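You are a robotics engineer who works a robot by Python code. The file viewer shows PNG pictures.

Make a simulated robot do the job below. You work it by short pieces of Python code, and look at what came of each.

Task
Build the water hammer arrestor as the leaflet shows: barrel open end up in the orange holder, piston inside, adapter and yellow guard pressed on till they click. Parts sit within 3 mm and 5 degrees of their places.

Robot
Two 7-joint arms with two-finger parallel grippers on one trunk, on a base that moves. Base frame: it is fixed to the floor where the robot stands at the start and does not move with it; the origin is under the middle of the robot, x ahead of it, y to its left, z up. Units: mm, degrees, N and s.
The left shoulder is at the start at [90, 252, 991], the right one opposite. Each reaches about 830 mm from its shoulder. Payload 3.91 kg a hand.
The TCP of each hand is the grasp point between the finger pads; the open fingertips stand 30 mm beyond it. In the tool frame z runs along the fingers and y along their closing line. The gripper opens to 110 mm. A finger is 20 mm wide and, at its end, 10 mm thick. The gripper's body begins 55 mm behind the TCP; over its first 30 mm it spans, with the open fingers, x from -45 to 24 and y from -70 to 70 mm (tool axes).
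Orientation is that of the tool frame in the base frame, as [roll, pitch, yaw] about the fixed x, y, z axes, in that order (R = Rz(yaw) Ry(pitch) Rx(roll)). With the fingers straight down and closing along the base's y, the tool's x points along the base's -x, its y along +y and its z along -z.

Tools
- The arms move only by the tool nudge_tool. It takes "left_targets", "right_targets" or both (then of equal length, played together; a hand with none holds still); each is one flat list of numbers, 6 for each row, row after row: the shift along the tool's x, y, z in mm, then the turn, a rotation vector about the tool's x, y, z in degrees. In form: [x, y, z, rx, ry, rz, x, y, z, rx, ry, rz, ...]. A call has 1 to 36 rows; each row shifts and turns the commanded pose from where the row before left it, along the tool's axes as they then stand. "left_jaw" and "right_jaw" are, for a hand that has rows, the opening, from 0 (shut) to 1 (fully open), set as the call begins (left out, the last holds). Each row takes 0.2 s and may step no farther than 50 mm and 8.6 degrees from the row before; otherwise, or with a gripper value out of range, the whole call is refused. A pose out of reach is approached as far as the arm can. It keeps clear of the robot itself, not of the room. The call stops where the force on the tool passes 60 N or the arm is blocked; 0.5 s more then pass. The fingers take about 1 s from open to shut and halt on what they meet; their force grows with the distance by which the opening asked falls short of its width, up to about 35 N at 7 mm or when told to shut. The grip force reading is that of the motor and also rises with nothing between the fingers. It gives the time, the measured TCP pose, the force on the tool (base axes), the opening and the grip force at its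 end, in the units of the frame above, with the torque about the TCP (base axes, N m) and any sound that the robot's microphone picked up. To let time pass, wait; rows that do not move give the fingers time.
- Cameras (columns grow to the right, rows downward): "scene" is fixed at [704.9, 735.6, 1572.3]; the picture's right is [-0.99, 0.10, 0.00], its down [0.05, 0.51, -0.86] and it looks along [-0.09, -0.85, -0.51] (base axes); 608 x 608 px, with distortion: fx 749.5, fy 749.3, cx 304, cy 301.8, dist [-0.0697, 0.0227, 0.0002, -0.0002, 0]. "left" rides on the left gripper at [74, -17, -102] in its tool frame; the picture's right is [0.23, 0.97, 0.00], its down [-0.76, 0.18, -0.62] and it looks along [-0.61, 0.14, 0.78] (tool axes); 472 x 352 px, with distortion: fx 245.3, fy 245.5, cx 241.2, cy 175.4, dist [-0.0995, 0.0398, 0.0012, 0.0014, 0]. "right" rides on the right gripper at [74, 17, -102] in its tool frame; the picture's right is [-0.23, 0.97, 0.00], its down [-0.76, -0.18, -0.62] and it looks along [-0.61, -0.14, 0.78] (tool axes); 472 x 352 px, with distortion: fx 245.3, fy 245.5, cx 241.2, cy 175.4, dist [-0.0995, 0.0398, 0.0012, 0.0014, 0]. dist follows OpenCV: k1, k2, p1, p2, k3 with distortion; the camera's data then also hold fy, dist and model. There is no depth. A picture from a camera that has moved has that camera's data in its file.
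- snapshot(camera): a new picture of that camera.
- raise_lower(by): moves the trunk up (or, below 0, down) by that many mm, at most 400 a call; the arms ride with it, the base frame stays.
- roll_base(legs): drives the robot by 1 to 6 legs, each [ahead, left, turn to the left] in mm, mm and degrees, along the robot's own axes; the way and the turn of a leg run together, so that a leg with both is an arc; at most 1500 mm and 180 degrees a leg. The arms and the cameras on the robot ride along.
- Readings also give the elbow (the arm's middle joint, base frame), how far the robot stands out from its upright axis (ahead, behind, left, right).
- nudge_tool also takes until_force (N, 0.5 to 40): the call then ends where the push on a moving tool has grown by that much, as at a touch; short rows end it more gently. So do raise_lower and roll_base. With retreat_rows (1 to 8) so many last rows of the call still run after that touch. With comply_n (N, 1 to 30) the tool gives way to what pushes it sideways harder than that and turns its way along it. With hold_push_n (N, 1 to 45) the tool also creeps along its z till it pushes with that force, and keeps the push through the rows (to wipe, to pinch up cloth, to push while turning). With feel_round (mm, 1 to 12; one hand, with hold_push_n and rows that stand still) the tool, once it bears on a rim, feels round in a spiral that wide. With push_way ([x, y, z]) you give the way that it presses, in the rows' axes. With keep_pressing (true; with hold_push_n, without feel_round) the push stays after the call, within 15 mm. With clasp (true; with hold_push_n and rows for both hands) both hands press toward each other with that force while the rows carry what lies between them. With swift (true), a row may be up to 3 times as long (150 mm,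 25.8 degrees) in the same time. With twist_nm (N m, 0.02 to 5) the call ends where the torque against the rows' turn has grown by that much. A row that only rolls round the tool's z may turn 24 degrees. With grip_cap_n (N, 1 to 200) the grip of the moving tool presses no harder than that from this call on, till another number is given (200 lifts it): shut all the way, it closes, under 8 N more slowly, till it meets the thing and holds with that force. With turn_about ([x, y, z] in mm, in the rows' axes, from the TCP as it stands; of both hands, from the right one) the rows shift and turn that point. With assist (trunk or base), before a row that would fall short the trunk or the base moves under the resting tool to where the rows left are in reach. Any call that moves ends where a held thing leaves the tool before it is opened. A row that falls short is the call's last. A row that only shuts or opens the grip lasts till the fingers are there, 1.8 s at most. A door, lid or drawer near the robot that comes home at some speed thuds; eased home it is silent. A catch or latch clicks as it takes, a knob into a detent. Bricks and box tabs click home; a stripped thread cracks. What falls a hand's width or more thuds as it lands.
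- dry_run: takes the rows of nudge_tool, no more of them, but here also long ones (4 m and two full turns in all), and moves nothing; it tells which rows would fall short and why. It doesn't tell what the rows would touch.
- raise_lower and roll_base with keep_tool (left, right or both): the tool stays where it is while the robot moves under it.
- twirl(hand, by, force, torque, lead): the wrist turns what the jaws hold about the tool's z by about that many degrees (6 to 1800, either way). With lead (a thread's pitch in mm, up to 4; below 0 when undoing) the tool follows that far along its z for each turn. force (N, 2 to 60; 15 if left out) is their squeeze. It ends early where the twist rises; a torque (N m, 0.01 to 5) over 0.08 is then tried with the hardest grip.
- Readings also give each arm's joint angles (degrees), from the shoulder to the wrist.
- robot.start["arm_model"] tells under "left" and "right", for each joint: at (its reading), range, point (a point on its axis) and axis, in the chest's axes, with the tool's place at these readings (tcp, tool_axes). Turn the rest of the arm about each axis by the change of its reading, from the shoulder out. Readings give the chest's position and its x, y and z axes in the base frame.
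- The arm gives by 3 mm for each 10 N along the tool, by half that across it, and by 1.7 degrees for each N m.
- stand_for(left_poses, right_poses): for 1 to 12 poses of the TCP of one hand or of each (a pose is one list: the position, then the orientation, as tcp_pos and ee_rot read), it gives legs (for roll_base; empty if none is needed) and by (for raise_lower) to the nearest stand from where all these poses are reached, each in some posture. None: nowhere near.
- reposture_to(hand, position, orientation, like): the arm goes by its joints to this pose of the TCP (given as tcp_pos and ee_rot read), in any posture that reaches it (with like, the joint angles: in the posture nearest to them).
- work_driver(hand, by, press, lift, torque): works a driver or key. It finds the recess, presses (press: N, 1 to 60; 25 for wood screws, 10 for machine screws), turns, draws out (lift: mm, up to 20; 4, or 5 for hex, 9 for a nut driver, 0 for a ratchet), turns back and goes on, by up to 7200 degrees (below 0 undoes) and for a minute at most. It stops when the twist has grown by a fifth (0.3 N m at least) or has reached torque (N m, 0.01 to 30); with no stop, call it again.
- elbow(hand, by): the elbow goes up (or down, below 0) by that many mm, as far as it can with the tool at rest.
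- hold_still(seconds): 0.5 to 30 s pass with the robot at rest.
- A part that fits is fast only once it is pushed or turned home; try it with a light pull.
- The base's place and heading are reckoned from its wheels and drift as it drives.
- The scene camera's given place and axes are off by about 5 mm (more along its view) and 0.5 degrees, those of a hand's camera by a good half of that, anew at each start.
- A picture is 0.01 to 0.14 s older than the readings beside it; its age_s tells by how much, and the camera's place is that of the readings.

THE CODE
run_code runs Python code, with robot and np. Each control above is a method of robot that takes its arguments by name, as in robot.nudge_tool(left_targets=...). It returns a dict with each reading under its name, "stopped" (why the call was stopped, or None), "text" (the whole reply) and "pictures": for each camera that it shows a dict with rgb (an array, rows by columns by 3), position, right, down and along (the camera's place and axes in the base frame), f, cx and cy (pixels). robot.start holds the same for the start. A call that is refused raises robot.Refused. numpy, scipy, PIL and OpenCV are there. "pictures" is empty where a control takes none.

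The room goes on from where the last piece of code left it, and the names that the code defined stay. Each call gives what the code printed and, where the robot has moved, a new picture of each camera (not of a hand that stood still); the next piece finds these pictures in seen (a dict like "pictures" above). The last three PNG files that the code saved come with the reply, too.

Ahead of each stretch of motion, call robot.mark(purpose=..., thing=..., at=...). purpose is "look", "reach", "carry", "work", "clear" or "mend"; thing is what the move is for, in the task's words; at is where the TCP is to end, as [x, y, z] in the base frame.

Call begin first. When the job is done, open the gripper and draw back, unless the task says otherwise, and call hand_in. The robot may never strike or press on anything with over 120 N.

Request:
begin()

```text
The code runs in /workdir/runs/start0.
time_s: 0.0
left_tcp_pos: [430.5, -41.9, 1167.9]
left_ee_rot: [-180.0, 0.0, 179.9]
left_wrist_force: [0.3, 0.5, 0.0]
left_moment: [-0.03, 0.03, -0.04]
left_gripper_width: 109.8
left_finger_force: 0.1
left_joint angles: [166.8, -1.5, -78.5, 61.9, 124.3, -115.2, 75.4]
left_elbow: [335.8, 213.3, 1212.9]
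right_tcp_pos: [283.2, -411.3, 1131.5]
right_ee_rot: [179.9, 0.1, 179.9]
right_wrist_force: [0.1, 0.7, 0.3]
right_moment: [-0.01, 0.0, 0.0]
right_gripper_width: 109.9
right_finger_force: 0.1
right_joint angles: [63.3, 127.7, 11.6, 110.5, 140.1, -111.0, 25.0]
right_elbow: [20.2, -510.0, 1190.9]
trunk travel left (down, up): [-250.0, 265.0]
robot x, y, heading: [-0.8, -1.9, -0.0]
stands out: [475.0, 321.0, 309.0, 591.0]
chest position: [73.3, 1.0, 1002.5]
chest axes: [[0.8067, 0.0, -0.591], [0.0, 1.0, 0.0], [0.591, 0.0, 0.8067]]
at 0 s; pictures: scene, right, left
```

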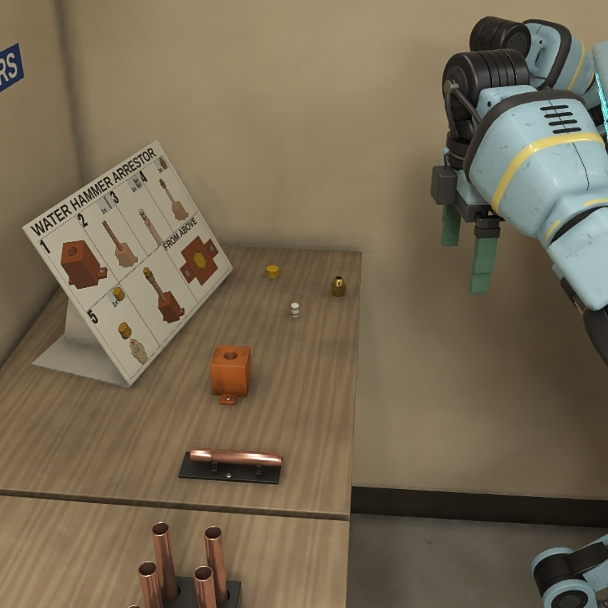

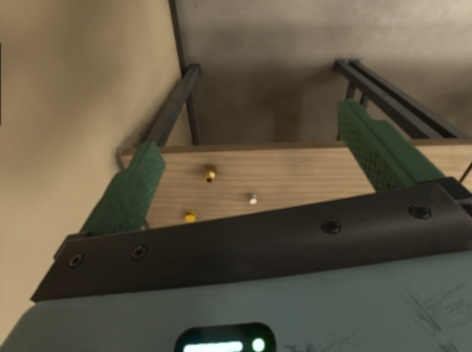

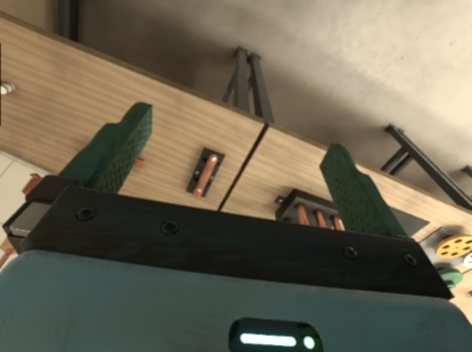

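```python
from PIL import Image
import cv2, json
S=robot.start
print(S.keys())
for k,p in S['pictures'].items():
    print(k,{a:b for a,b in p.items() if a!='rgb'})
print(S['arm_model'])
def crop(rgb,box,s,name):
    im=Image.fromarray(np.asarray(rgb).astype(np.uint8)).crop(box)
    im=im.resize((int(im.width*s),int(im.height*s)),Image.LANCZOS); im.save(name)
sc=S['pictures']['scene']['rgb']
crop(sc,(10,130,250,400),4.5,'a.png')
crop(sc,(170,240,370,500),4.5,'b.png')
```

```text
dict_keys(['stopped', 'text', 'time_s', 'left_tcp_pos', 'left_ee_rot', 'left_wrist_force', 'left_moment', 'left_gripper_width', 'left_finger_force', 'left_joint angles', 'left_elbow', 'right_tcp_pos', 'right_ee_rot', 'right_wrist_force', 'right_moment', 'right_gripper_width', 'right_finger_force', 'right_joint angles', 'right_elbow', 'trunk travel left (down, up)', 'robot x, y, heading', 'stands out', 'chest position', 'chest axes', 'pictures', 'arm_model'])
scene {'position': array([ 704.9,  735.6, 1572.3]), 'right': array([-0.9948,  0.102 ,  0.    ]), 'down': array([ 0.0522,  0.509 , -0.8592]), 'along': array([-0.0877, -0.8547, -0.5116]), 'f': 749.5, 'cx': 304.0, 'cy': 301.8, 'fy': 749.3, 'dist': array([-0.0697,  0.0227,  0.0002, -0.0002,  0.    ]), 'model': 'radial', 'age_s': 0.047}
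right {'position': array([ 207.6, -394.4, 1233. ]), 'right': array([0.2283, 0.9736, 0.0019]), 'down': array([ 0.7604, -0.1795,  0.6242]), 'along': array([ 0.608 , -0.1411, -0.7812]), 'f': 245.3, 'cx': 241.2, 'cy': 175.4, 'fy': 245.5, 'dist': array([-0.0995,  0.0398,  0.0012,  0.0014,  0.    ]), 'model': 'radial', 'age_s': 0.021}
left {'position': array([ 355.9,  -60.7, 1269.4]), 'right': array([-2.268e-01,  9.739e-01,  2.000e-04]), 'down': array([0.7617, 0.1772, 0.6232]), 'along': array([ 0.6069,  0.1415, -0.782 ]), 'f': 245.3, 'cx': 241.2, 'cy': 175.4, 'fy': 245.5, 'dist': array([-0.0995,  0.0398,  0.0012,  0.0014,  0.    ]), 'model': 'radial', 'age_s': 0.041}
{'left': {'at': [166.8, -1.47, -78.53, 61.92, 124.25, -115.17, 75.44], 'range': [[-66.0, 170.0], [-23.0, 147.0], [-147.0, 147.0], [2.0, 144.0], [-164.0, 164.0], [-115.0, 115.0], [-172.0, 172.0]], 'point': [[20.0, 182.0, 0.0], [20.0, 252.0, 0.0], [42.8, 249.4, 97.2], [90.0, 214.1, 324.5], [92.1, 141.1, 396.8], [77.8, -42.0, 496.4], [110.4, -42.0, 452.0]], 'axis': [[0.0, -1.0, 0.0], [-0.9736, 0.0, 0.2284], [-0.2283, 0.0257, -0.9732], [0.953, -0.1988, -0.2288], [0.0684, 0.8765, -0.4766], [-0.7804, -0.2506, -0.5728], [-0.5916, -0.0006, 0.8062]], 'slides': [False, False, False, False, False, False, False], 'tcp': [190.2, -41.9, 343.2], 'tool_axes': [[-0.8062, 0.0009, -0.5916], [0.0003, 1.0, 0.001], [0.5916, 0.0006, -0.8062]]}, 'right': {'at': [63.34, 127.68, 11.65, 110.53, 140.13, -110.97, 25.0], 'range': [[-66.0, 170.0], [-23.0, 147.0], [-147.0, 147.0], [2.0, 144.0], [-164.0, 164.0], [-115.0, 115.0], [-172.0, 172.0]], 'point': [[20.0, -182.0, 0.0], [20.0, -252.0, 0.0], [-34.5, -331.0, 27.4], [-152.9, -511.7, 119.7], [-119.0, -494.0, 215.1], [-20.9, -411.9, 380.3], [11.7, -411.8, 336.0]], 'axis': [[0.0, -1.0, 0.0], [-0.4487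, 0.0, -0.8937], [-0.5463, -0.7914, 0.2743], [-0.7833, 0.5987, 0.1674], [0.4694, 0.3931, 0.7907], [0.3399, -0.9069, 0.2491], [0.5931, 0.0011, -0.8052]], 'slides': [False, False, False, False, False, False, False], 'tcp': [91.7, -411.7, 227.3], 'tool_axes': [[-0.8052, 0.0013, -0.5931], [0.0004, 1.0, 0.0017], [0.5931, 0.0011, -0.8052]]}}
at 0 s; pictures: a.png, b.png
```

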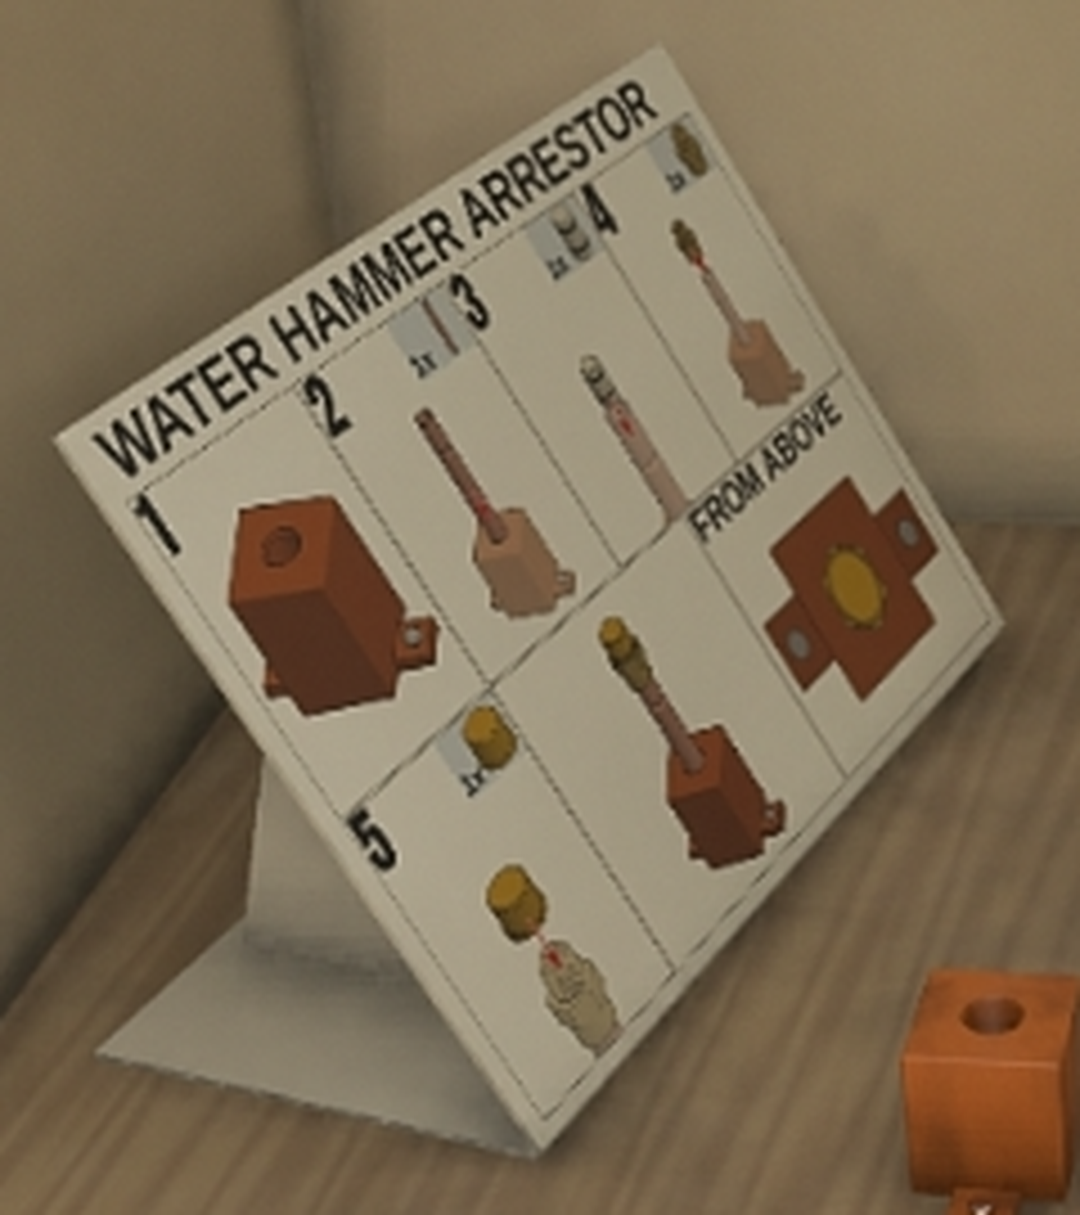

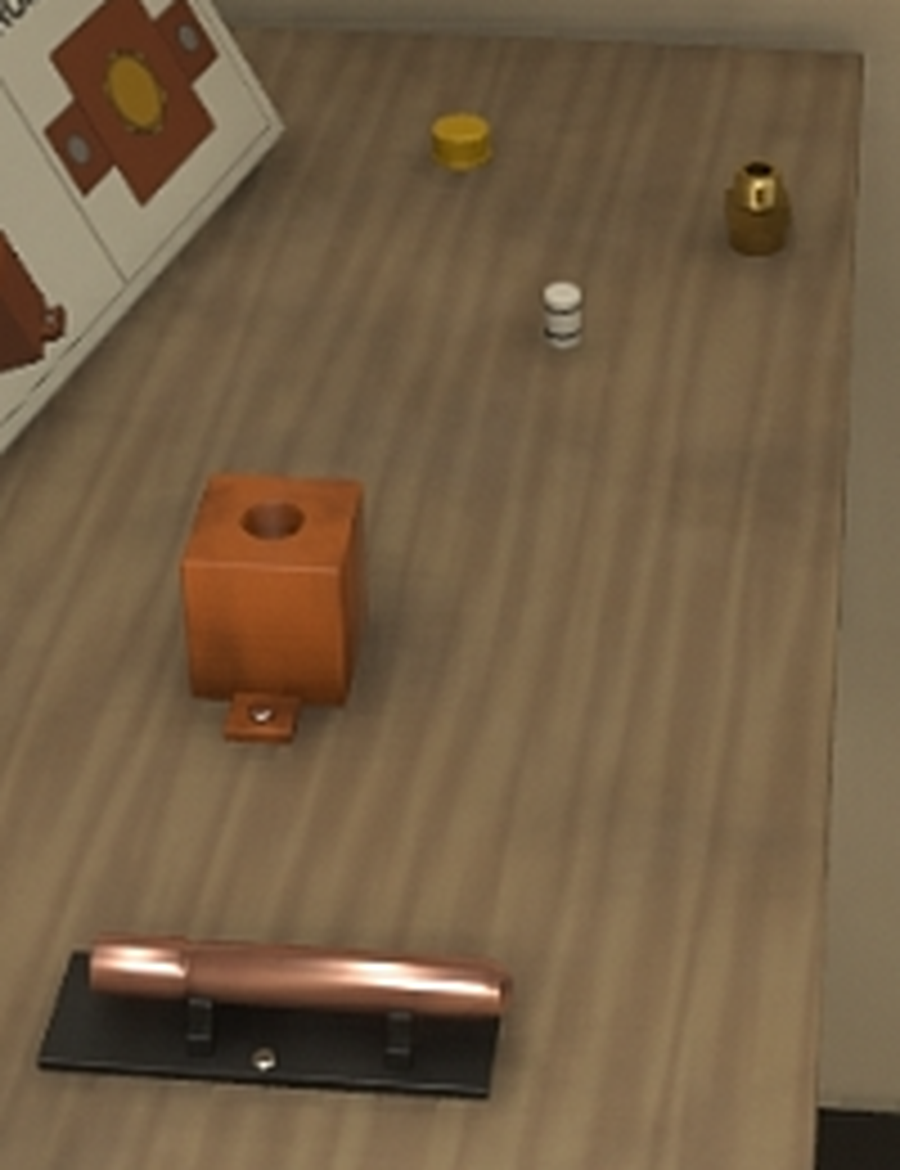

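```python
from scipy.spatial.transform import Rotation as Rot
def K(p): return np.array([[p['f'],0,p['cx']],[0,p['fy'],p['cy']],[0,0,1.]])
def Rc(p): return np.array([p['right'],p['down'],p['along']]).T
def ray(p,u,v):
    n=cv2.undistortPointsIter(np.array([[[u,v]]],float),K(p),np.array(p['dist'],float),None,None,(3,50,1e-8))[0,0]
    d=Rc(p)@np.array([n[0],n[1],1]); return np.array(p['position'],float),d/np.linalg.norm(d)
def proj(p,X):
    X=np.atleast_2d(np.array(X,float)); c=(X-np.array(p['position']))@Rc(p)
    return cv2.projectPoints(c,np.zeros(3),np.zeros(3),K(p),np.array(p['dist'],float))[0][:,0]
def onz(p,u,v,z):
    o,d=ray(p,u,v); return o+d*(z-o[2])/d[2]
def tri(*rs):
    A=np.zeros((3,3));b=np.zeros(3)
    for o,d in rs:
        M=np.eye(3)-np.outer(d,d);A+=M;b+=M@o
    X=np.linalg.solve(A,b)
    return X,[round(float(np.linalg.norm(np.cross(X-o,d))),1) for o,d in rs]
def snap(c,n=1):
    ps=[robot.snapshot(camera=c)['pictures'][c] for i in range(n)]
    p=dict(ps[-1]); p['rgb']=np.mean([np.asarray(q['rgb'],float) for q in ps],0).round().astype(np.uint8); return p
P0={c:snap(c,4) for c in ['scene','left','right']}
crop(P0['left']['rgb'],(110,110,290,230),6,'a.png')
crop(P0['right']['rgb'],(150,140,290,240),7,'b.png')
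crop(P0['scene']['rgb'],(170,430,300,500),8,'c.png')
```

```text
at 0 s; pictures: a.png, b.png, c.png
```

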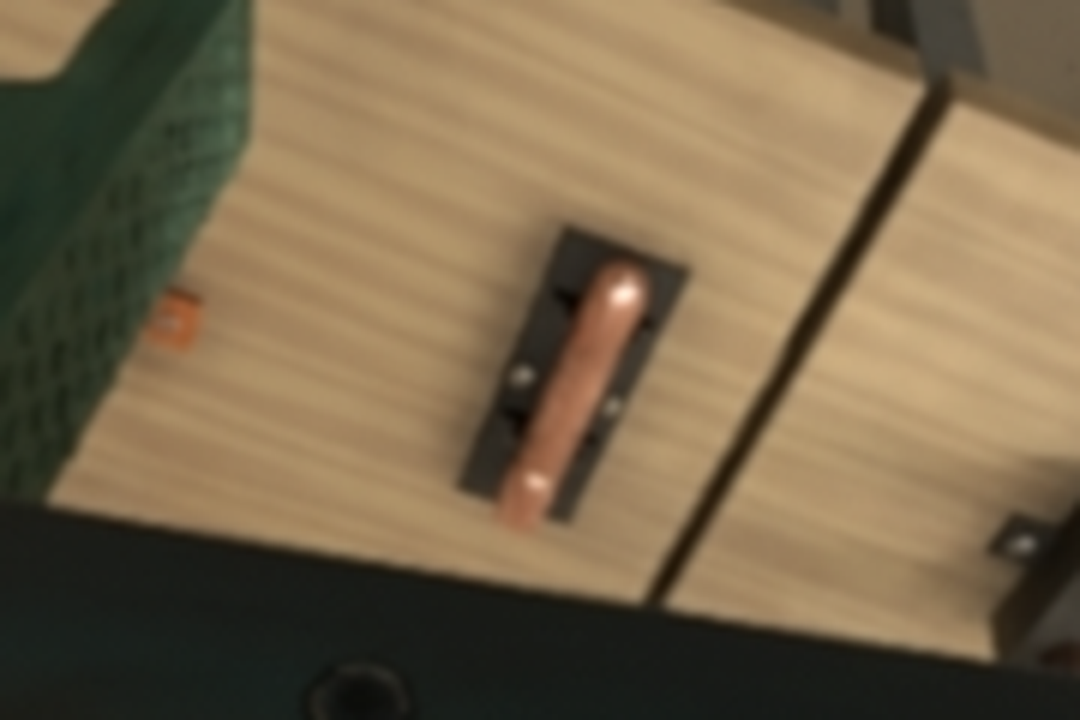

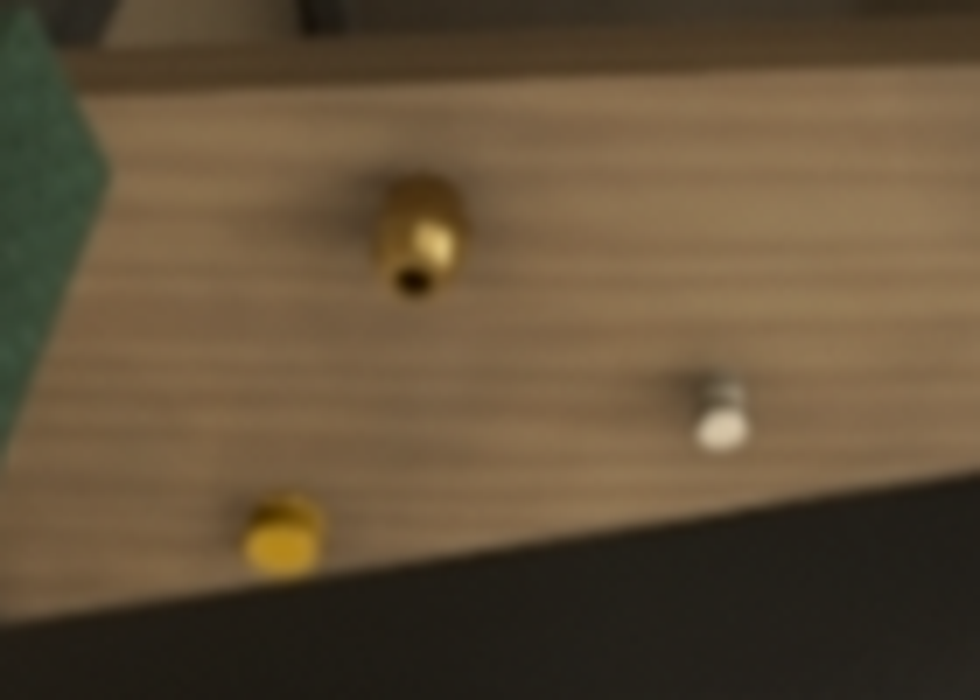

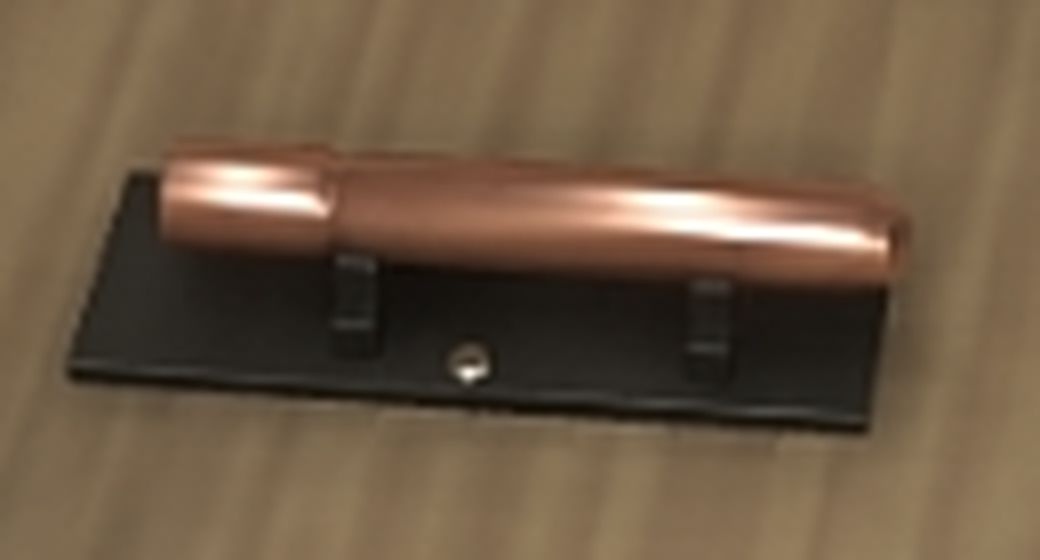

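```python
def cp(box,s,X,Y): return box[0]+X/s-0.5, box[1]+Y/s-0.5
sc,l,r=P0['scene'],P0['left'],P0['right']
L=lambda X,Y: ray(l,*cp((110,110),6,X,Y)); Rr=lambda X,Y: ray(r,*cp((150,140),7,X,Y))
C=lambda X,Y: ray(sc,*cp((170,430),8,X,Y)); B=lambda X,Y: ray(sc,*cp((170,240),4.5,X,Y))
print('screw',tri(L(612,407),C(468,362)))
print('plate near+y',tri(L(692,270),C(868,420)))
print('plate far+y',tri(L(568,525),C(68,368)))
print('plate far-y',tri(L(457,487),C(130,175)))
print('barrel dome',tri(L(628,272),C(908,238)))
print('barrel open',tri(L(520,515),C(165,195)))
print('holder screw',tri(L(168,320),B(262,713)))
print('piston top',tri(Rr(722,430),B(562,293)))
print('adapter top',tri(Rr(413,281),B(759,170)))
print('guard top',tri(Rr(282,550),B(461,127)))
print('table corner',tri(L(925,85),ray(sc,350,514)))
crop(sc['rgb'],(255,255,355,325),10,'a.png')
crop(sc['rgb'],(200,335,265,410),12,'b.png')
src=np.float32([cp((10,130),4.5,*q) for q in [(55,437),(660,45),(1003,622),(540,1150)]])
H=cv2.getPerspectiveTransform(src,np.float32([[0,0],[1400,0],[1400,1000],[0,1000]]))
Image.fromarray(cv2.warpPerspective(sc['rgb'],H,(1400,1000),flags=cv2.INTER_LANCZOS4)).save('c.png')
```

```text
screw (array([729.10930304, -48.43904541, 822.20325578]), [4.2, 4.2])
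plate near+y (array([659.69449088, -29.58167536, 820.31730851]), [4.0, 4.0])
plate far+y (array([799.92900154, -56.80896959, 818.98205025]), [4.2, 4.2])
plate far-y (array([ 790.04510023, -105.46571514,  818.88041104]), [5.0, 5.0])
barrel dome (array([651.02440873, -52.64220577, 841.2918862 ]), [3.5, 3.5])
barrel open (array([781.16156358, -77.33571409, 838.46324453]), [5.2, 5.2])
holder screw (array([ 726.49230163, -222.2260625 ,  822.06014725]), [5.0, 5.0])
piston top (array([ 595.45867135, -460.55758422,  844.39979881]), [7.4, 7.4])
adapter top (array([ 502.69919219, -532.62312994,  858.42741767]), [7.2, 7.2])
guard top (array([ 627.40476535, -624.85611583,  835.65267288]), [8.1, 8.1])
table corner (array([568.76388081,  34.24100257, 816.28840891]), [2.5, 2.5])
at 0 s; pictures: a.png, b.png, c.png
```

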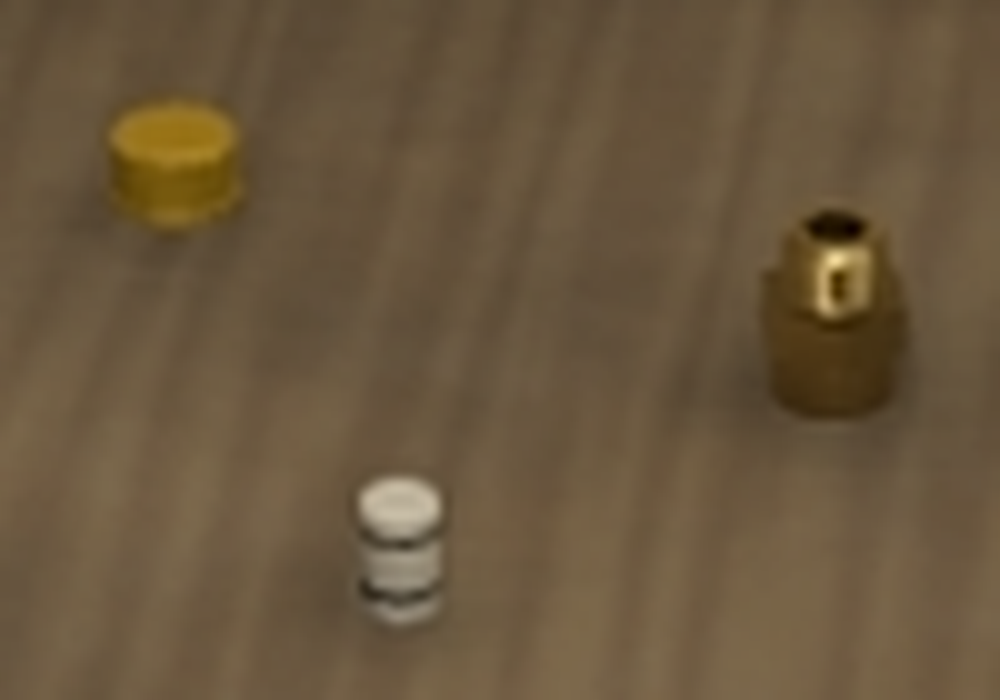

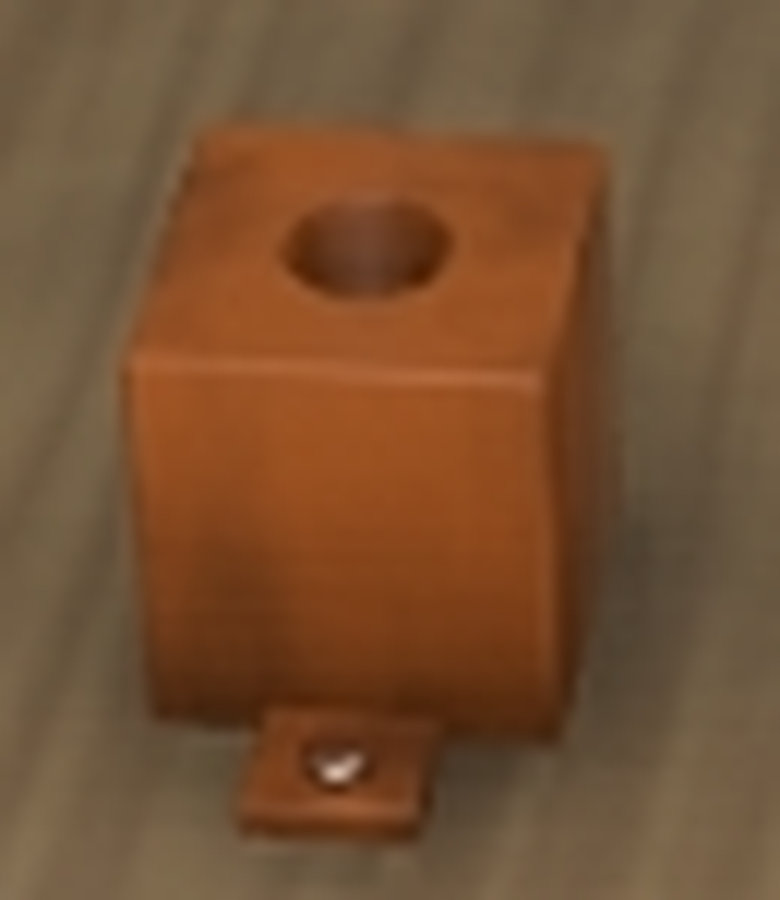

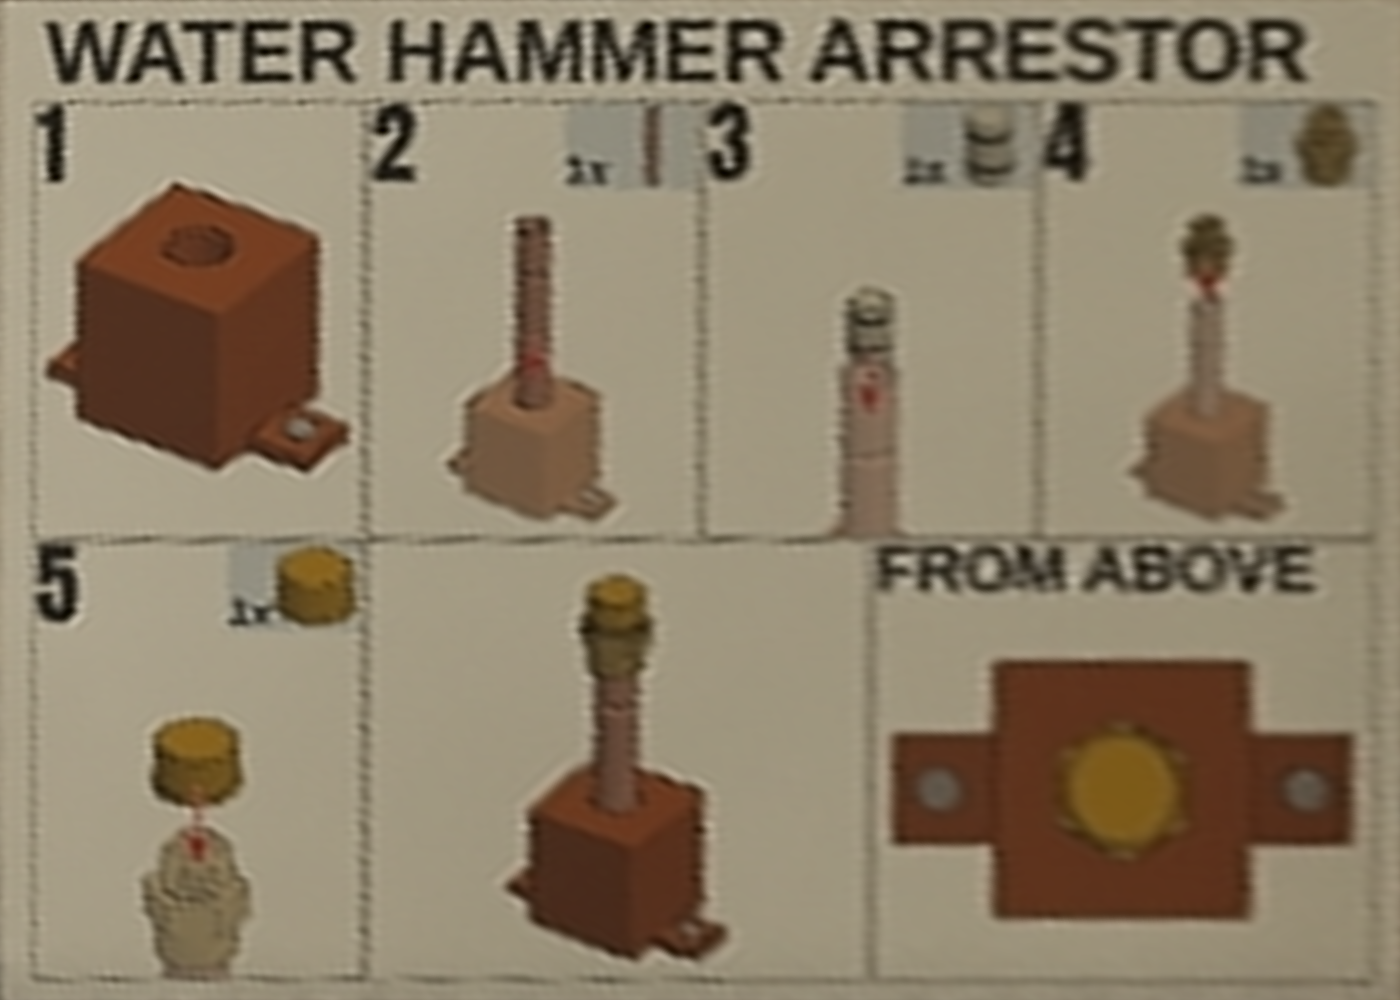

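```python
np.set_printoptions(precision=1,suppress=True,linewidth=150)
for q in [(170,0),(176,50),(180,75),(175,0),(185,60),(192,140)]:
    print('wall',q,onz(r,*q,0),onz(r,*q,80))
print('table corner',onz(r,122,153,816),onz(r,340,149,816),onz(sc,361,252,816),onz(sc,225,246,816),onz(sc,351,513,816))
print('leaflet',onz(sc,130,386,816),onz(sc,233,268,816),onz(sc,31,363,816))
print('legs',onz(r,195,68,0),onz(r,342,65,0),onz(l,242,50,0),onz(l,255,57,0))
Hh=lambda X,Y: cp((200,335),12,X,Y)
b1=onz(sc,*Hh(152,722),816);b2=onz(sc,*Hh(558,745),816);print(b1,b2,np.linalg.norm(b1-b2))
for z in (870,875,880):
    print(z,[onz(sc,*Hh(*q),z)[:2] for q in [(128,358),(545,380),(610,148),(203,125),(368,246),(282,246),(454,246)]])
crop(r['rgb'],(0,0,472,352),2,'a.png')
crop(l['rgb'],(0,0,472,352),2,'b.png')
crop(sc['rgb'],(400,0,608,320),3.5,'c.png')
```

```text
wall (170, 0) [ 172.9 -694.3    0. ] [ 175.2 -674.8   80. ]
wall (176, 50) [ 366.7 -742.9    0. ] [ 356.4 -720.3   80. ]
wall (180, 75) [ 480.6 -766.6    0. ] [ 462.8 -742.5   80. ]
wall (175, 0) [ 178.2 -673.6    0. ] [ 180.1 -655.5   80. ]
wall (185, 60) [ 419.7 -717.6    0. ] [ 405.9 -696.6   80. ]
wall (192, 140) [ 845.7 -835.1    0. ] [ 804.3 -806.5   80. ]
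table corner [ 417.3 -696.8  816. ] [ 511.3 -258.5  816. ] [ 427.2 -730.2  816. ] [ 727.5 -791.1  816. ] [569.   30.5 816. ]
leaflet [ 891.5 -284.7  816. ] [ 711.7 -683.8  816. ] [1071.5 -368.5  816. ]
legs [ 466.9 -683.3    0. ] [611.5  15.1   0. ] [592.5  -1.8   0. ] [609.4  67.1   0. ]
[ 754.9 -247.9  816. ] [ 700.  -237.3  816. ] 55.923289463068784
870 [array([ 754.7, -257.5]), array([ 699.2, -246.8]), array([ 688.3, -301. ]), array([ 744.6, -312.4]), array([ 722.2, -280.6]), array([ 733.9, -281.7]), array([ 710.5, -279.4])]
875 [array([ 754.4, -250.4]), array([ 699.3, -239.8]), array([ 688.4, -293.6]), array([ 744.3, -305. ]), array([ 722.1, -273.3]), array([ 733.7, -274.5]), array([ 710.5, -272.2])]
880 [array([ 754. , -243.3]), array([ 699.3, -232.8]), array([ 688.6, -286.3]), array([ 744. , -297.5]), array([ 721.9, -266.1]), array([ 733.5, -267.3]), array([ 710.4, -264.9])]
at 0 s; pictures: a.png, b.png, c.png
```

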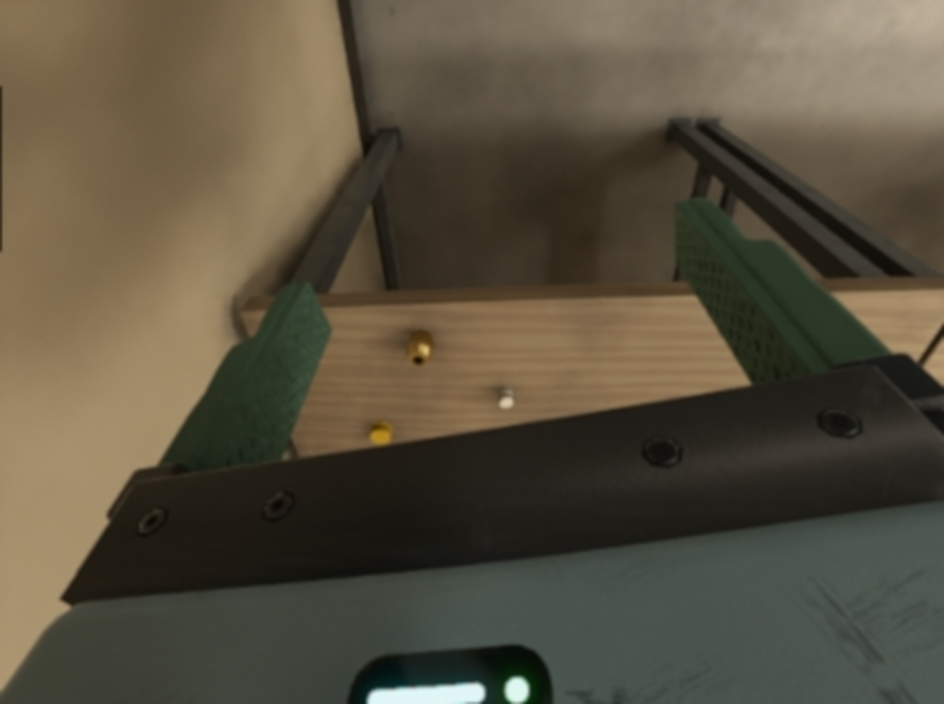

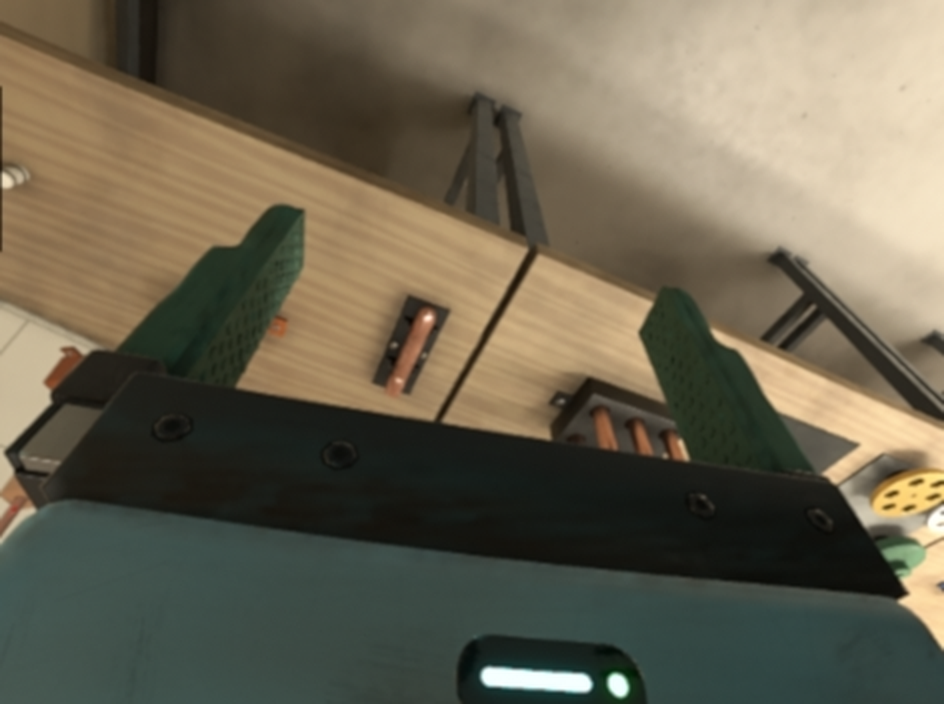

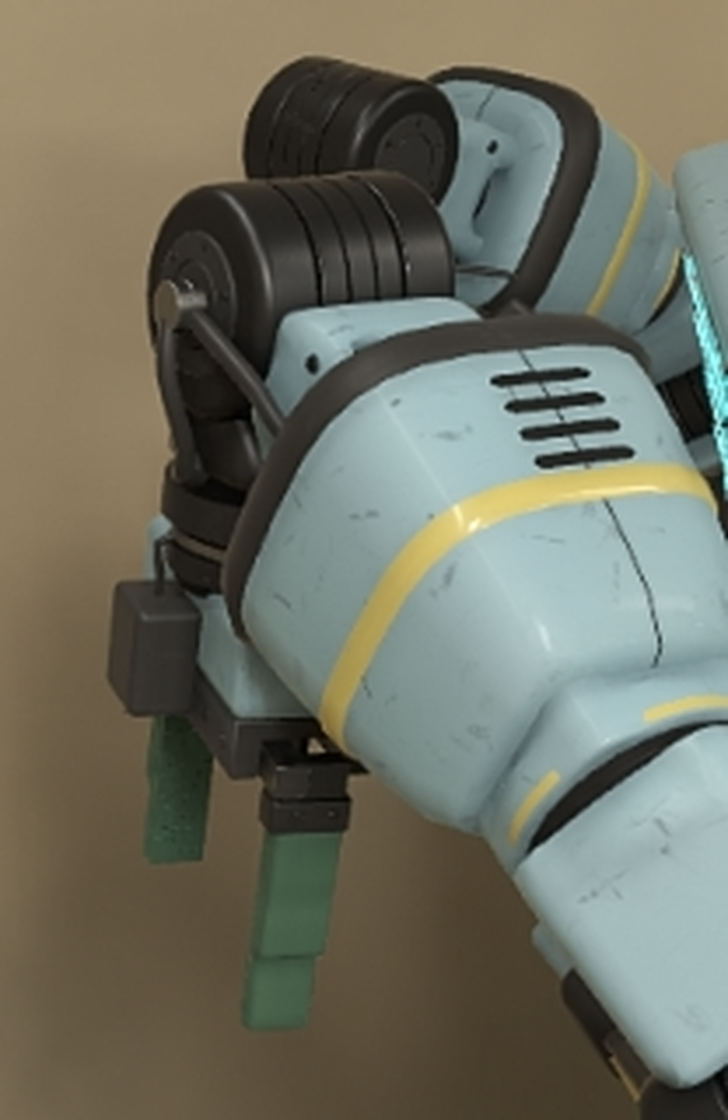

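```python
def RR(e): return Rot.from_euler('xyz',e,degrees=True).as_matrix()
def EE(R): return Rot.from_matrix(R).as_euler('xyz',degrees=True)
def Rz(a): return Rot.from_euler('z',a,degrees=True).as_matrix()
def Ry(a): return Rot.from_euler('y',a,degrees=True).as_matrix()
def Rx(a): return Rot.from_euler('x',a,degrees=True).as_matrix()
D=np.diag([-1.,1,-1])
def ori(yaw,fw=0): return Rz(yaw)@Ry(-fw)@D   # fw: fingers tilted forward from straight down
def pose(p,R): return [float(x) for x in list(p)+list(EE(R))]
def rows_between(p0,R0,wps,step=40,ang=7.5):
    rows=[];p=np.array(p0,float);R=R0
    for w in wps:
        p1,R1=np.array(w[0],float),w[1]; st=w[2] if len(w)>2 else step
        rv=Rot.from_matrix(R.T@R1).as_rotvec()
        n=max(1,int(np.ceil(max(np.linalg.norm(p1-p)/st,np.degrees(np.linalg.norm(rv))/ang)-1e-9)))
        dp=(p1-p)/n
        for i in range(n):
            rows.append(list(R.T@dp)+list(np.degrees(rv)/n)); R=R@Rot.from_rotvec(rv/n).as_matrix()
        p=p1
    return rows
flat=lambda rows:[float(x) for r_ in rows for x in r_]
LP=[pose([755,-72,858],ori(-11)),pose([716,-262,1000],ori(-45,89)),pose([716,-262,925],ori(-45,89))]
RP=[pose([595,-460,860],ori(-11)),pose([503,-533,860],ori(-11)),pose([627,-625,850],ori(-11)),pose([716,-262,1040],ori(-11)),pose([716,-262,980],ori(-11))]
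print(robot.stand_for(left_poses=LP,right_poses=RP)['text'])
print(robot.stand_for(right_poses=RP)['text'])
rw=rows_between(S['right_tcp_pos'],RR(S['right_ee_rot']),[([595,-460,950],ori(-11)),([595,-460,860],ori(-11))])
o=robot.dry_run(right_targets=flat(rw));print(o)
rw=rows_between(S['left_tcp_pos'],RR(S['left_ee_rot']),[([560,40,950],ori(0)),([600,40,860],ori(0))])
o=robot.dry_run(left_targets=flat(rw));print(o)
```

```text
legs: [[225.0, -75.0, 0.0]]
by: 0.0
legs: [[225.0, 0.0, 0.0]]
by: 0.0
{'stopped': None, 'text': 'every row is in reach', 'every row is in reach': '', 'pictures': {}}
{'stopped': None, 'text': 'every row is in reach', 'every row is in reach': '', 'pictures': {}}
at 0 s; pictures: scene
```

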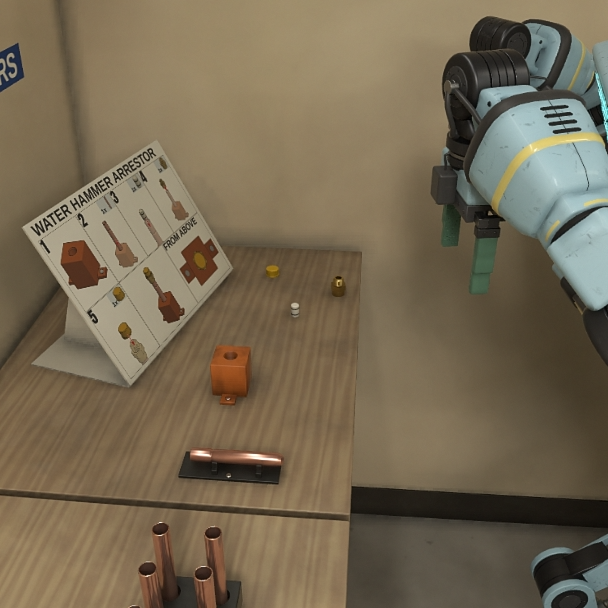

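```python
from scipy.optimize import least_squares
AM=S['arm_model']
def fk(h,q):
    m=AM[h]; R=np.eye(3);t=np.zeros(3);pts=[]
    for i in range(7):
        a=np.array(m['axis'][i]);a=a/np.linalg.norm(a);p=np.array(m['point'][i])
        pts.append(R@p+t)
        Ri=cv2.Rodrigues(a*np.radians(q[i]-m['at'][i]))[0]
        t=R@(p-Ri@p)+t;R=R@Ri
    return R@np.array(m['tcp'])+t,R@np.array(m['tool_axes']).T,pts
Cp0=np.array(S['chest position']);CR0=np.array(S['chest axes']).T
for h in ('left','right'):
    p,R,pts=fk(h,AM[h]['at']);print(CR0@p+Cp0,EE(CR0@R),CR0@pts[3]+Cp0,CR0@pts[5]+Cp0)
def ik(h,p,R,q0,Cp,CR,w=0.02):
    lo,hi=np.array(AM[h]['range']).T
    pl=CR.T@(np.array(p)-Cp);Rl=CR.T@R;q0=np.clip(q0,lo+.01,hi-.01)
    def f(q):
        a,b,_=fk(h,q);return np.r_[a-pl,200*Rot.from_matrix(Rl.T@b).as_rotvec(),w*(q-q0)]
    s=least_squares(f,q0,bounds=(lo,hi),max_nfev=60)
    return s.x,np.linalg.norm(s.fun[:6]),CR@fk(h,s.x)[2][3]+Cp
def sim(h,q,wps,Cp,CR,n=5):
    a,b,_=fk(h,q);p=CR@a+Cp;R=Rot.from_matrix(CR@b).as_matrix()
    for w in wps:
        p1,R1=np.array(w[0],float),w[1];rv=Rot.from_matrix(R.T@R1).as_rotvec();em=0
        for i in range(1,n+1):
            q,e,el=ik(h,p+(p1-p)*i/n,R@Rot.from_rotvec(rv*i/n).as_matrix(),q,Cp,CR);em=max(em,e)
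        print('  ',p1,'q',q,'err %.1f/%.1f'%(e,em),'elb',el);p,R=p1,R1
    return q
for st in [(190,0,-10),(225,0,0)]:
    Cp=Rz(st[2])@Cp0+[st[0],st[1],0];CR=Rz(st[2])@CR0;print(st)
    sim('left',AM['left']['at'],[([755,-72,950],ori(-11)),([755,-72,858],ori(-11)),([755,-72,950],ori(-11)),([716,-262,1010],ori(-45,90)),([716,-262,925],ori(-45,90))],Cp,CR)
    sim('right',AM['right']['at'],[([595,-460,860],ori(-11)),([716,-262,1020],ori(-11)),([503,-533,860],ori(-11)),([716,-262,1040],ori(-11)),([627,-625,850],ori(-11))],Cp,CR)
```

```text
[ 429.6  -40.9 1167. ] [180.   0. 180.] [ 337.7  215.1 1211.1] [ 429.4  -41.  1357. ]
[ 281.6 -410.7 1131.7] [179.9   0.1 179.9] [  20.7 -510.7 1189.4] [ 281.2 -410.9 1321.6]
(190, 0, -10)
   [755. -72. 950.] q [144.5  10.6 -91.6  72.9 106.7 -97.   62. ] err 0.0/0.0 elb [ 638.8  210.3 1094.2]
   [755. -72. 858.] q [137.   12.4 -95.9  78.7 101.  -88.6  64.7] err 0.0/0.0 elb [ 650.5  218.5 1049.8]
   [755. -72. 950.] q [144.5  10.6 -91.5  72.9 106.7 -97.   62. ] err 0.0/0.0 elb [ 638.9  210.3 1094.1]
   [ 716. -262. 1010.] q [136.8   4.3 -96.7 103.1   4.8 -62.8  99.1] err 0.0/0.0 elb [ 645.3  172.  1048.5]
   [ 716. -262.  925.] q [ 127.8    3.3 -102.8  102.    -7.3  -64.4  104.2] err 0.0/0.0 elb [649.2 165.7 993.4]
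   [ 595. -460.  860.] q [  7.8 130.3  17.  110.4 119.6 -63.8  30.6] err 0.0/0.0 elb [ 320.3 -529.9 1172.1]
   [ 716. -262. 1020.] q [ -28.6  147.    90.    85.1  110.  -102.    55.7] err 16.2/16.2 elb [ 470.8 -462.9 1116.2]
   [ 503. -533.  860.] q [-35.6  90.   82.6 117.1  95.  -99.6  28.5] err 0.0/0.0 elb [ 205.6 -595.6  996.2]
   [ 716. -262. 1040.] q [ -26.6  147.    90.    83.9  111.3 -102.7   55.1] err 20.7/20.7 elb [ 466.2 -462.1 1125.6]
   [ 627. -625.  850.] q [-39.8 110.6  79.1  77.7  94.3 -93.3   8.9] err 0.0/0.0 elb [ 321.8 -583.9 1020.2]
(225, 0, 0)
   [755. -72. 950.] q [145.3  -3.  -90.5  66.8 108.1 -96.   59.6] err 0.0/0.0 elb [ 627.2  205.9 1098.4]
   [755. -72. 858.] q [137.7  -1.5 -95.7  73.  102.7 -87.7  62.6] err 0.0/0.0 elb [ 640.3  214.5 1053.7]
   [755. -72. 950.] q [145.3  -3.  -90.5  66.8 108.1 -96.   59.6] err 0.0/0.0 elb [ 627.2  205.9 1098.3]
   [ 716. -262. 1010.] q [138.4  -8.7 -96.3  98.    5.4 -60.5 101.1] err 0.0/0.0 elb [ 632.3  173.4 1055.8]
   [ 716. -262.  925.] q [ 129.3  -10.  -103.7   96.9   -6.4  -62.4  106.3] err 0.0/0.0 elb [ 637.   166.4 1000.9]
   [ 595. -460.  860.] q [ 57.2 107.1 -20.2 123.9 104.2 -82.5  37.9] err 0.0/0.0 elb [ 309.4 -572.2 1082.7]
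   [ 716. -262. 1020.] q [ 12.7 147.   33.7 100.  139.6 -79.2  45.3] err 0.0/0.0 elb [ 452.2 -418.3 1245. ]
   [ 503. -533.  860.] q [ 70.  131.1 -50.1 126.1 113.9 -65.   13.3] err 0.0/0.0 elb [ 218.5 -517.1 1168.7]
   [ 716. -262. 1040.] q [ 13.2 147.   35.5  97.5 140.2 -82.6  44.9] err 0.0/0.0 elb [ 450.  -417.7 1246.6]
   [ 627. -625.  850.] q [ 44.7 108.9 -20.5  91.5 108.8 -78.5   5.8] err 0.0/0.0 elb [ 327.9 -569.3 1091.6]
at 0 s; pictures: none, as the robot has not moved
```

```python
robot.mark(purpose="reach",thing="barrel",at=[625,-61,1168])
o=robot.roll_base(legs=[[202,54,-8]]);print(o['text']);last=o
```

```text
time_s: 2.0
left_tcp_pos: [618.2, -60.0, 1166.8]
left_ee_rot: [-180.0, 0.0, 172.1]
left_wrist_force: [0.1, -0.8, -0.2]
left_moment: [0.03, 0.0, 0.01]
left_gripper_width: 109.8
left_finger_force: 0.2
left_joint angles: [166.8, -1.5, -78.5, 61.9, 124.2, -115.2, 75.4]
left_elbow: [563.4, 206.1, 1211.0]
right_tcp_pos: [421.3, -406.7, 1131.0]
right_ee_rot: [179.9, 0.2, 172.1]
right_wrist_force: [-0.1, -0.4, 0.0]
right_moment: [0.0, 0.0, 0.01]
right_gripper_width: 109.9
right_finger_force: 0.0
right_joint angles: [63.3, 127.7, 11.6, 110.5, 140.1, -111.0, 25.0]
right_elbow: [149.9, -470.6, 1188.2]
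trunk travel left (down, up): [-250.0, 265.0]
robot x, y, heading: [195.7, 42.6, -8.0]
stands out: [475.0, 321.0, 309.0, 591.0]
chest position: [270.8, 31.7, 1002.0]
chest axes: [[0.7988, -0.1101, -0.5914], [0.1364, 0.9906, -0.0001], [0.5859, -0.0806, 0.8064]]
at 2 s; pictures: scene, right, left
```

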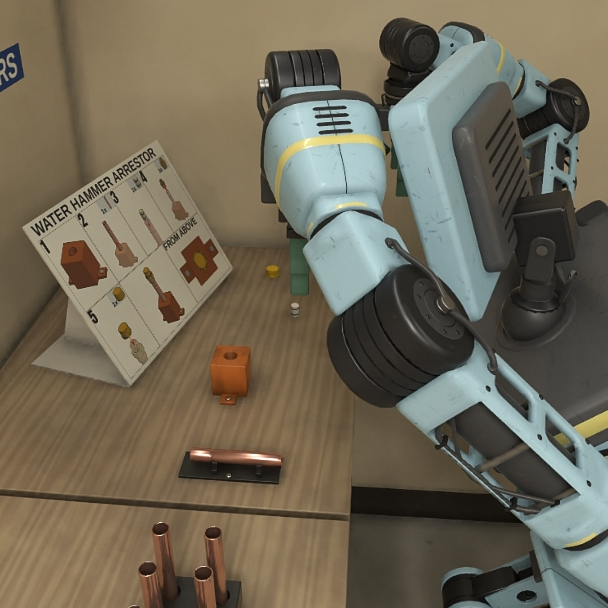

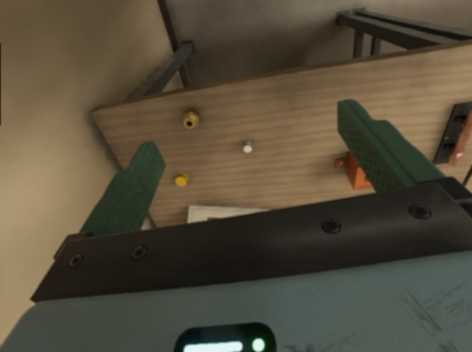

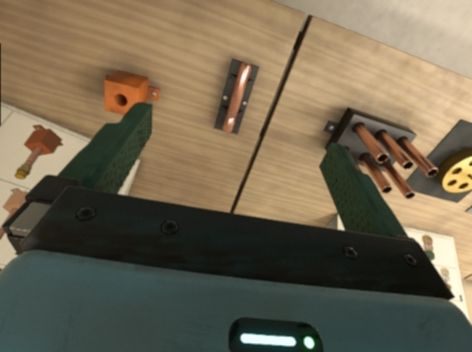

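```python
P1={c:snap(c,4) for c in ['scene','left','right']}
crop(P1['left']['rgb'],(90,50,270,145),7,'a.png')
crop(P1['right']['rgb'],(160,100,280,200),8,'b.png')
crop(P1['right']['rgb'],(320,90,472,200),7,'c.png')
```

```text
at 2 s; pictures: a.png, b.png, c.png
```

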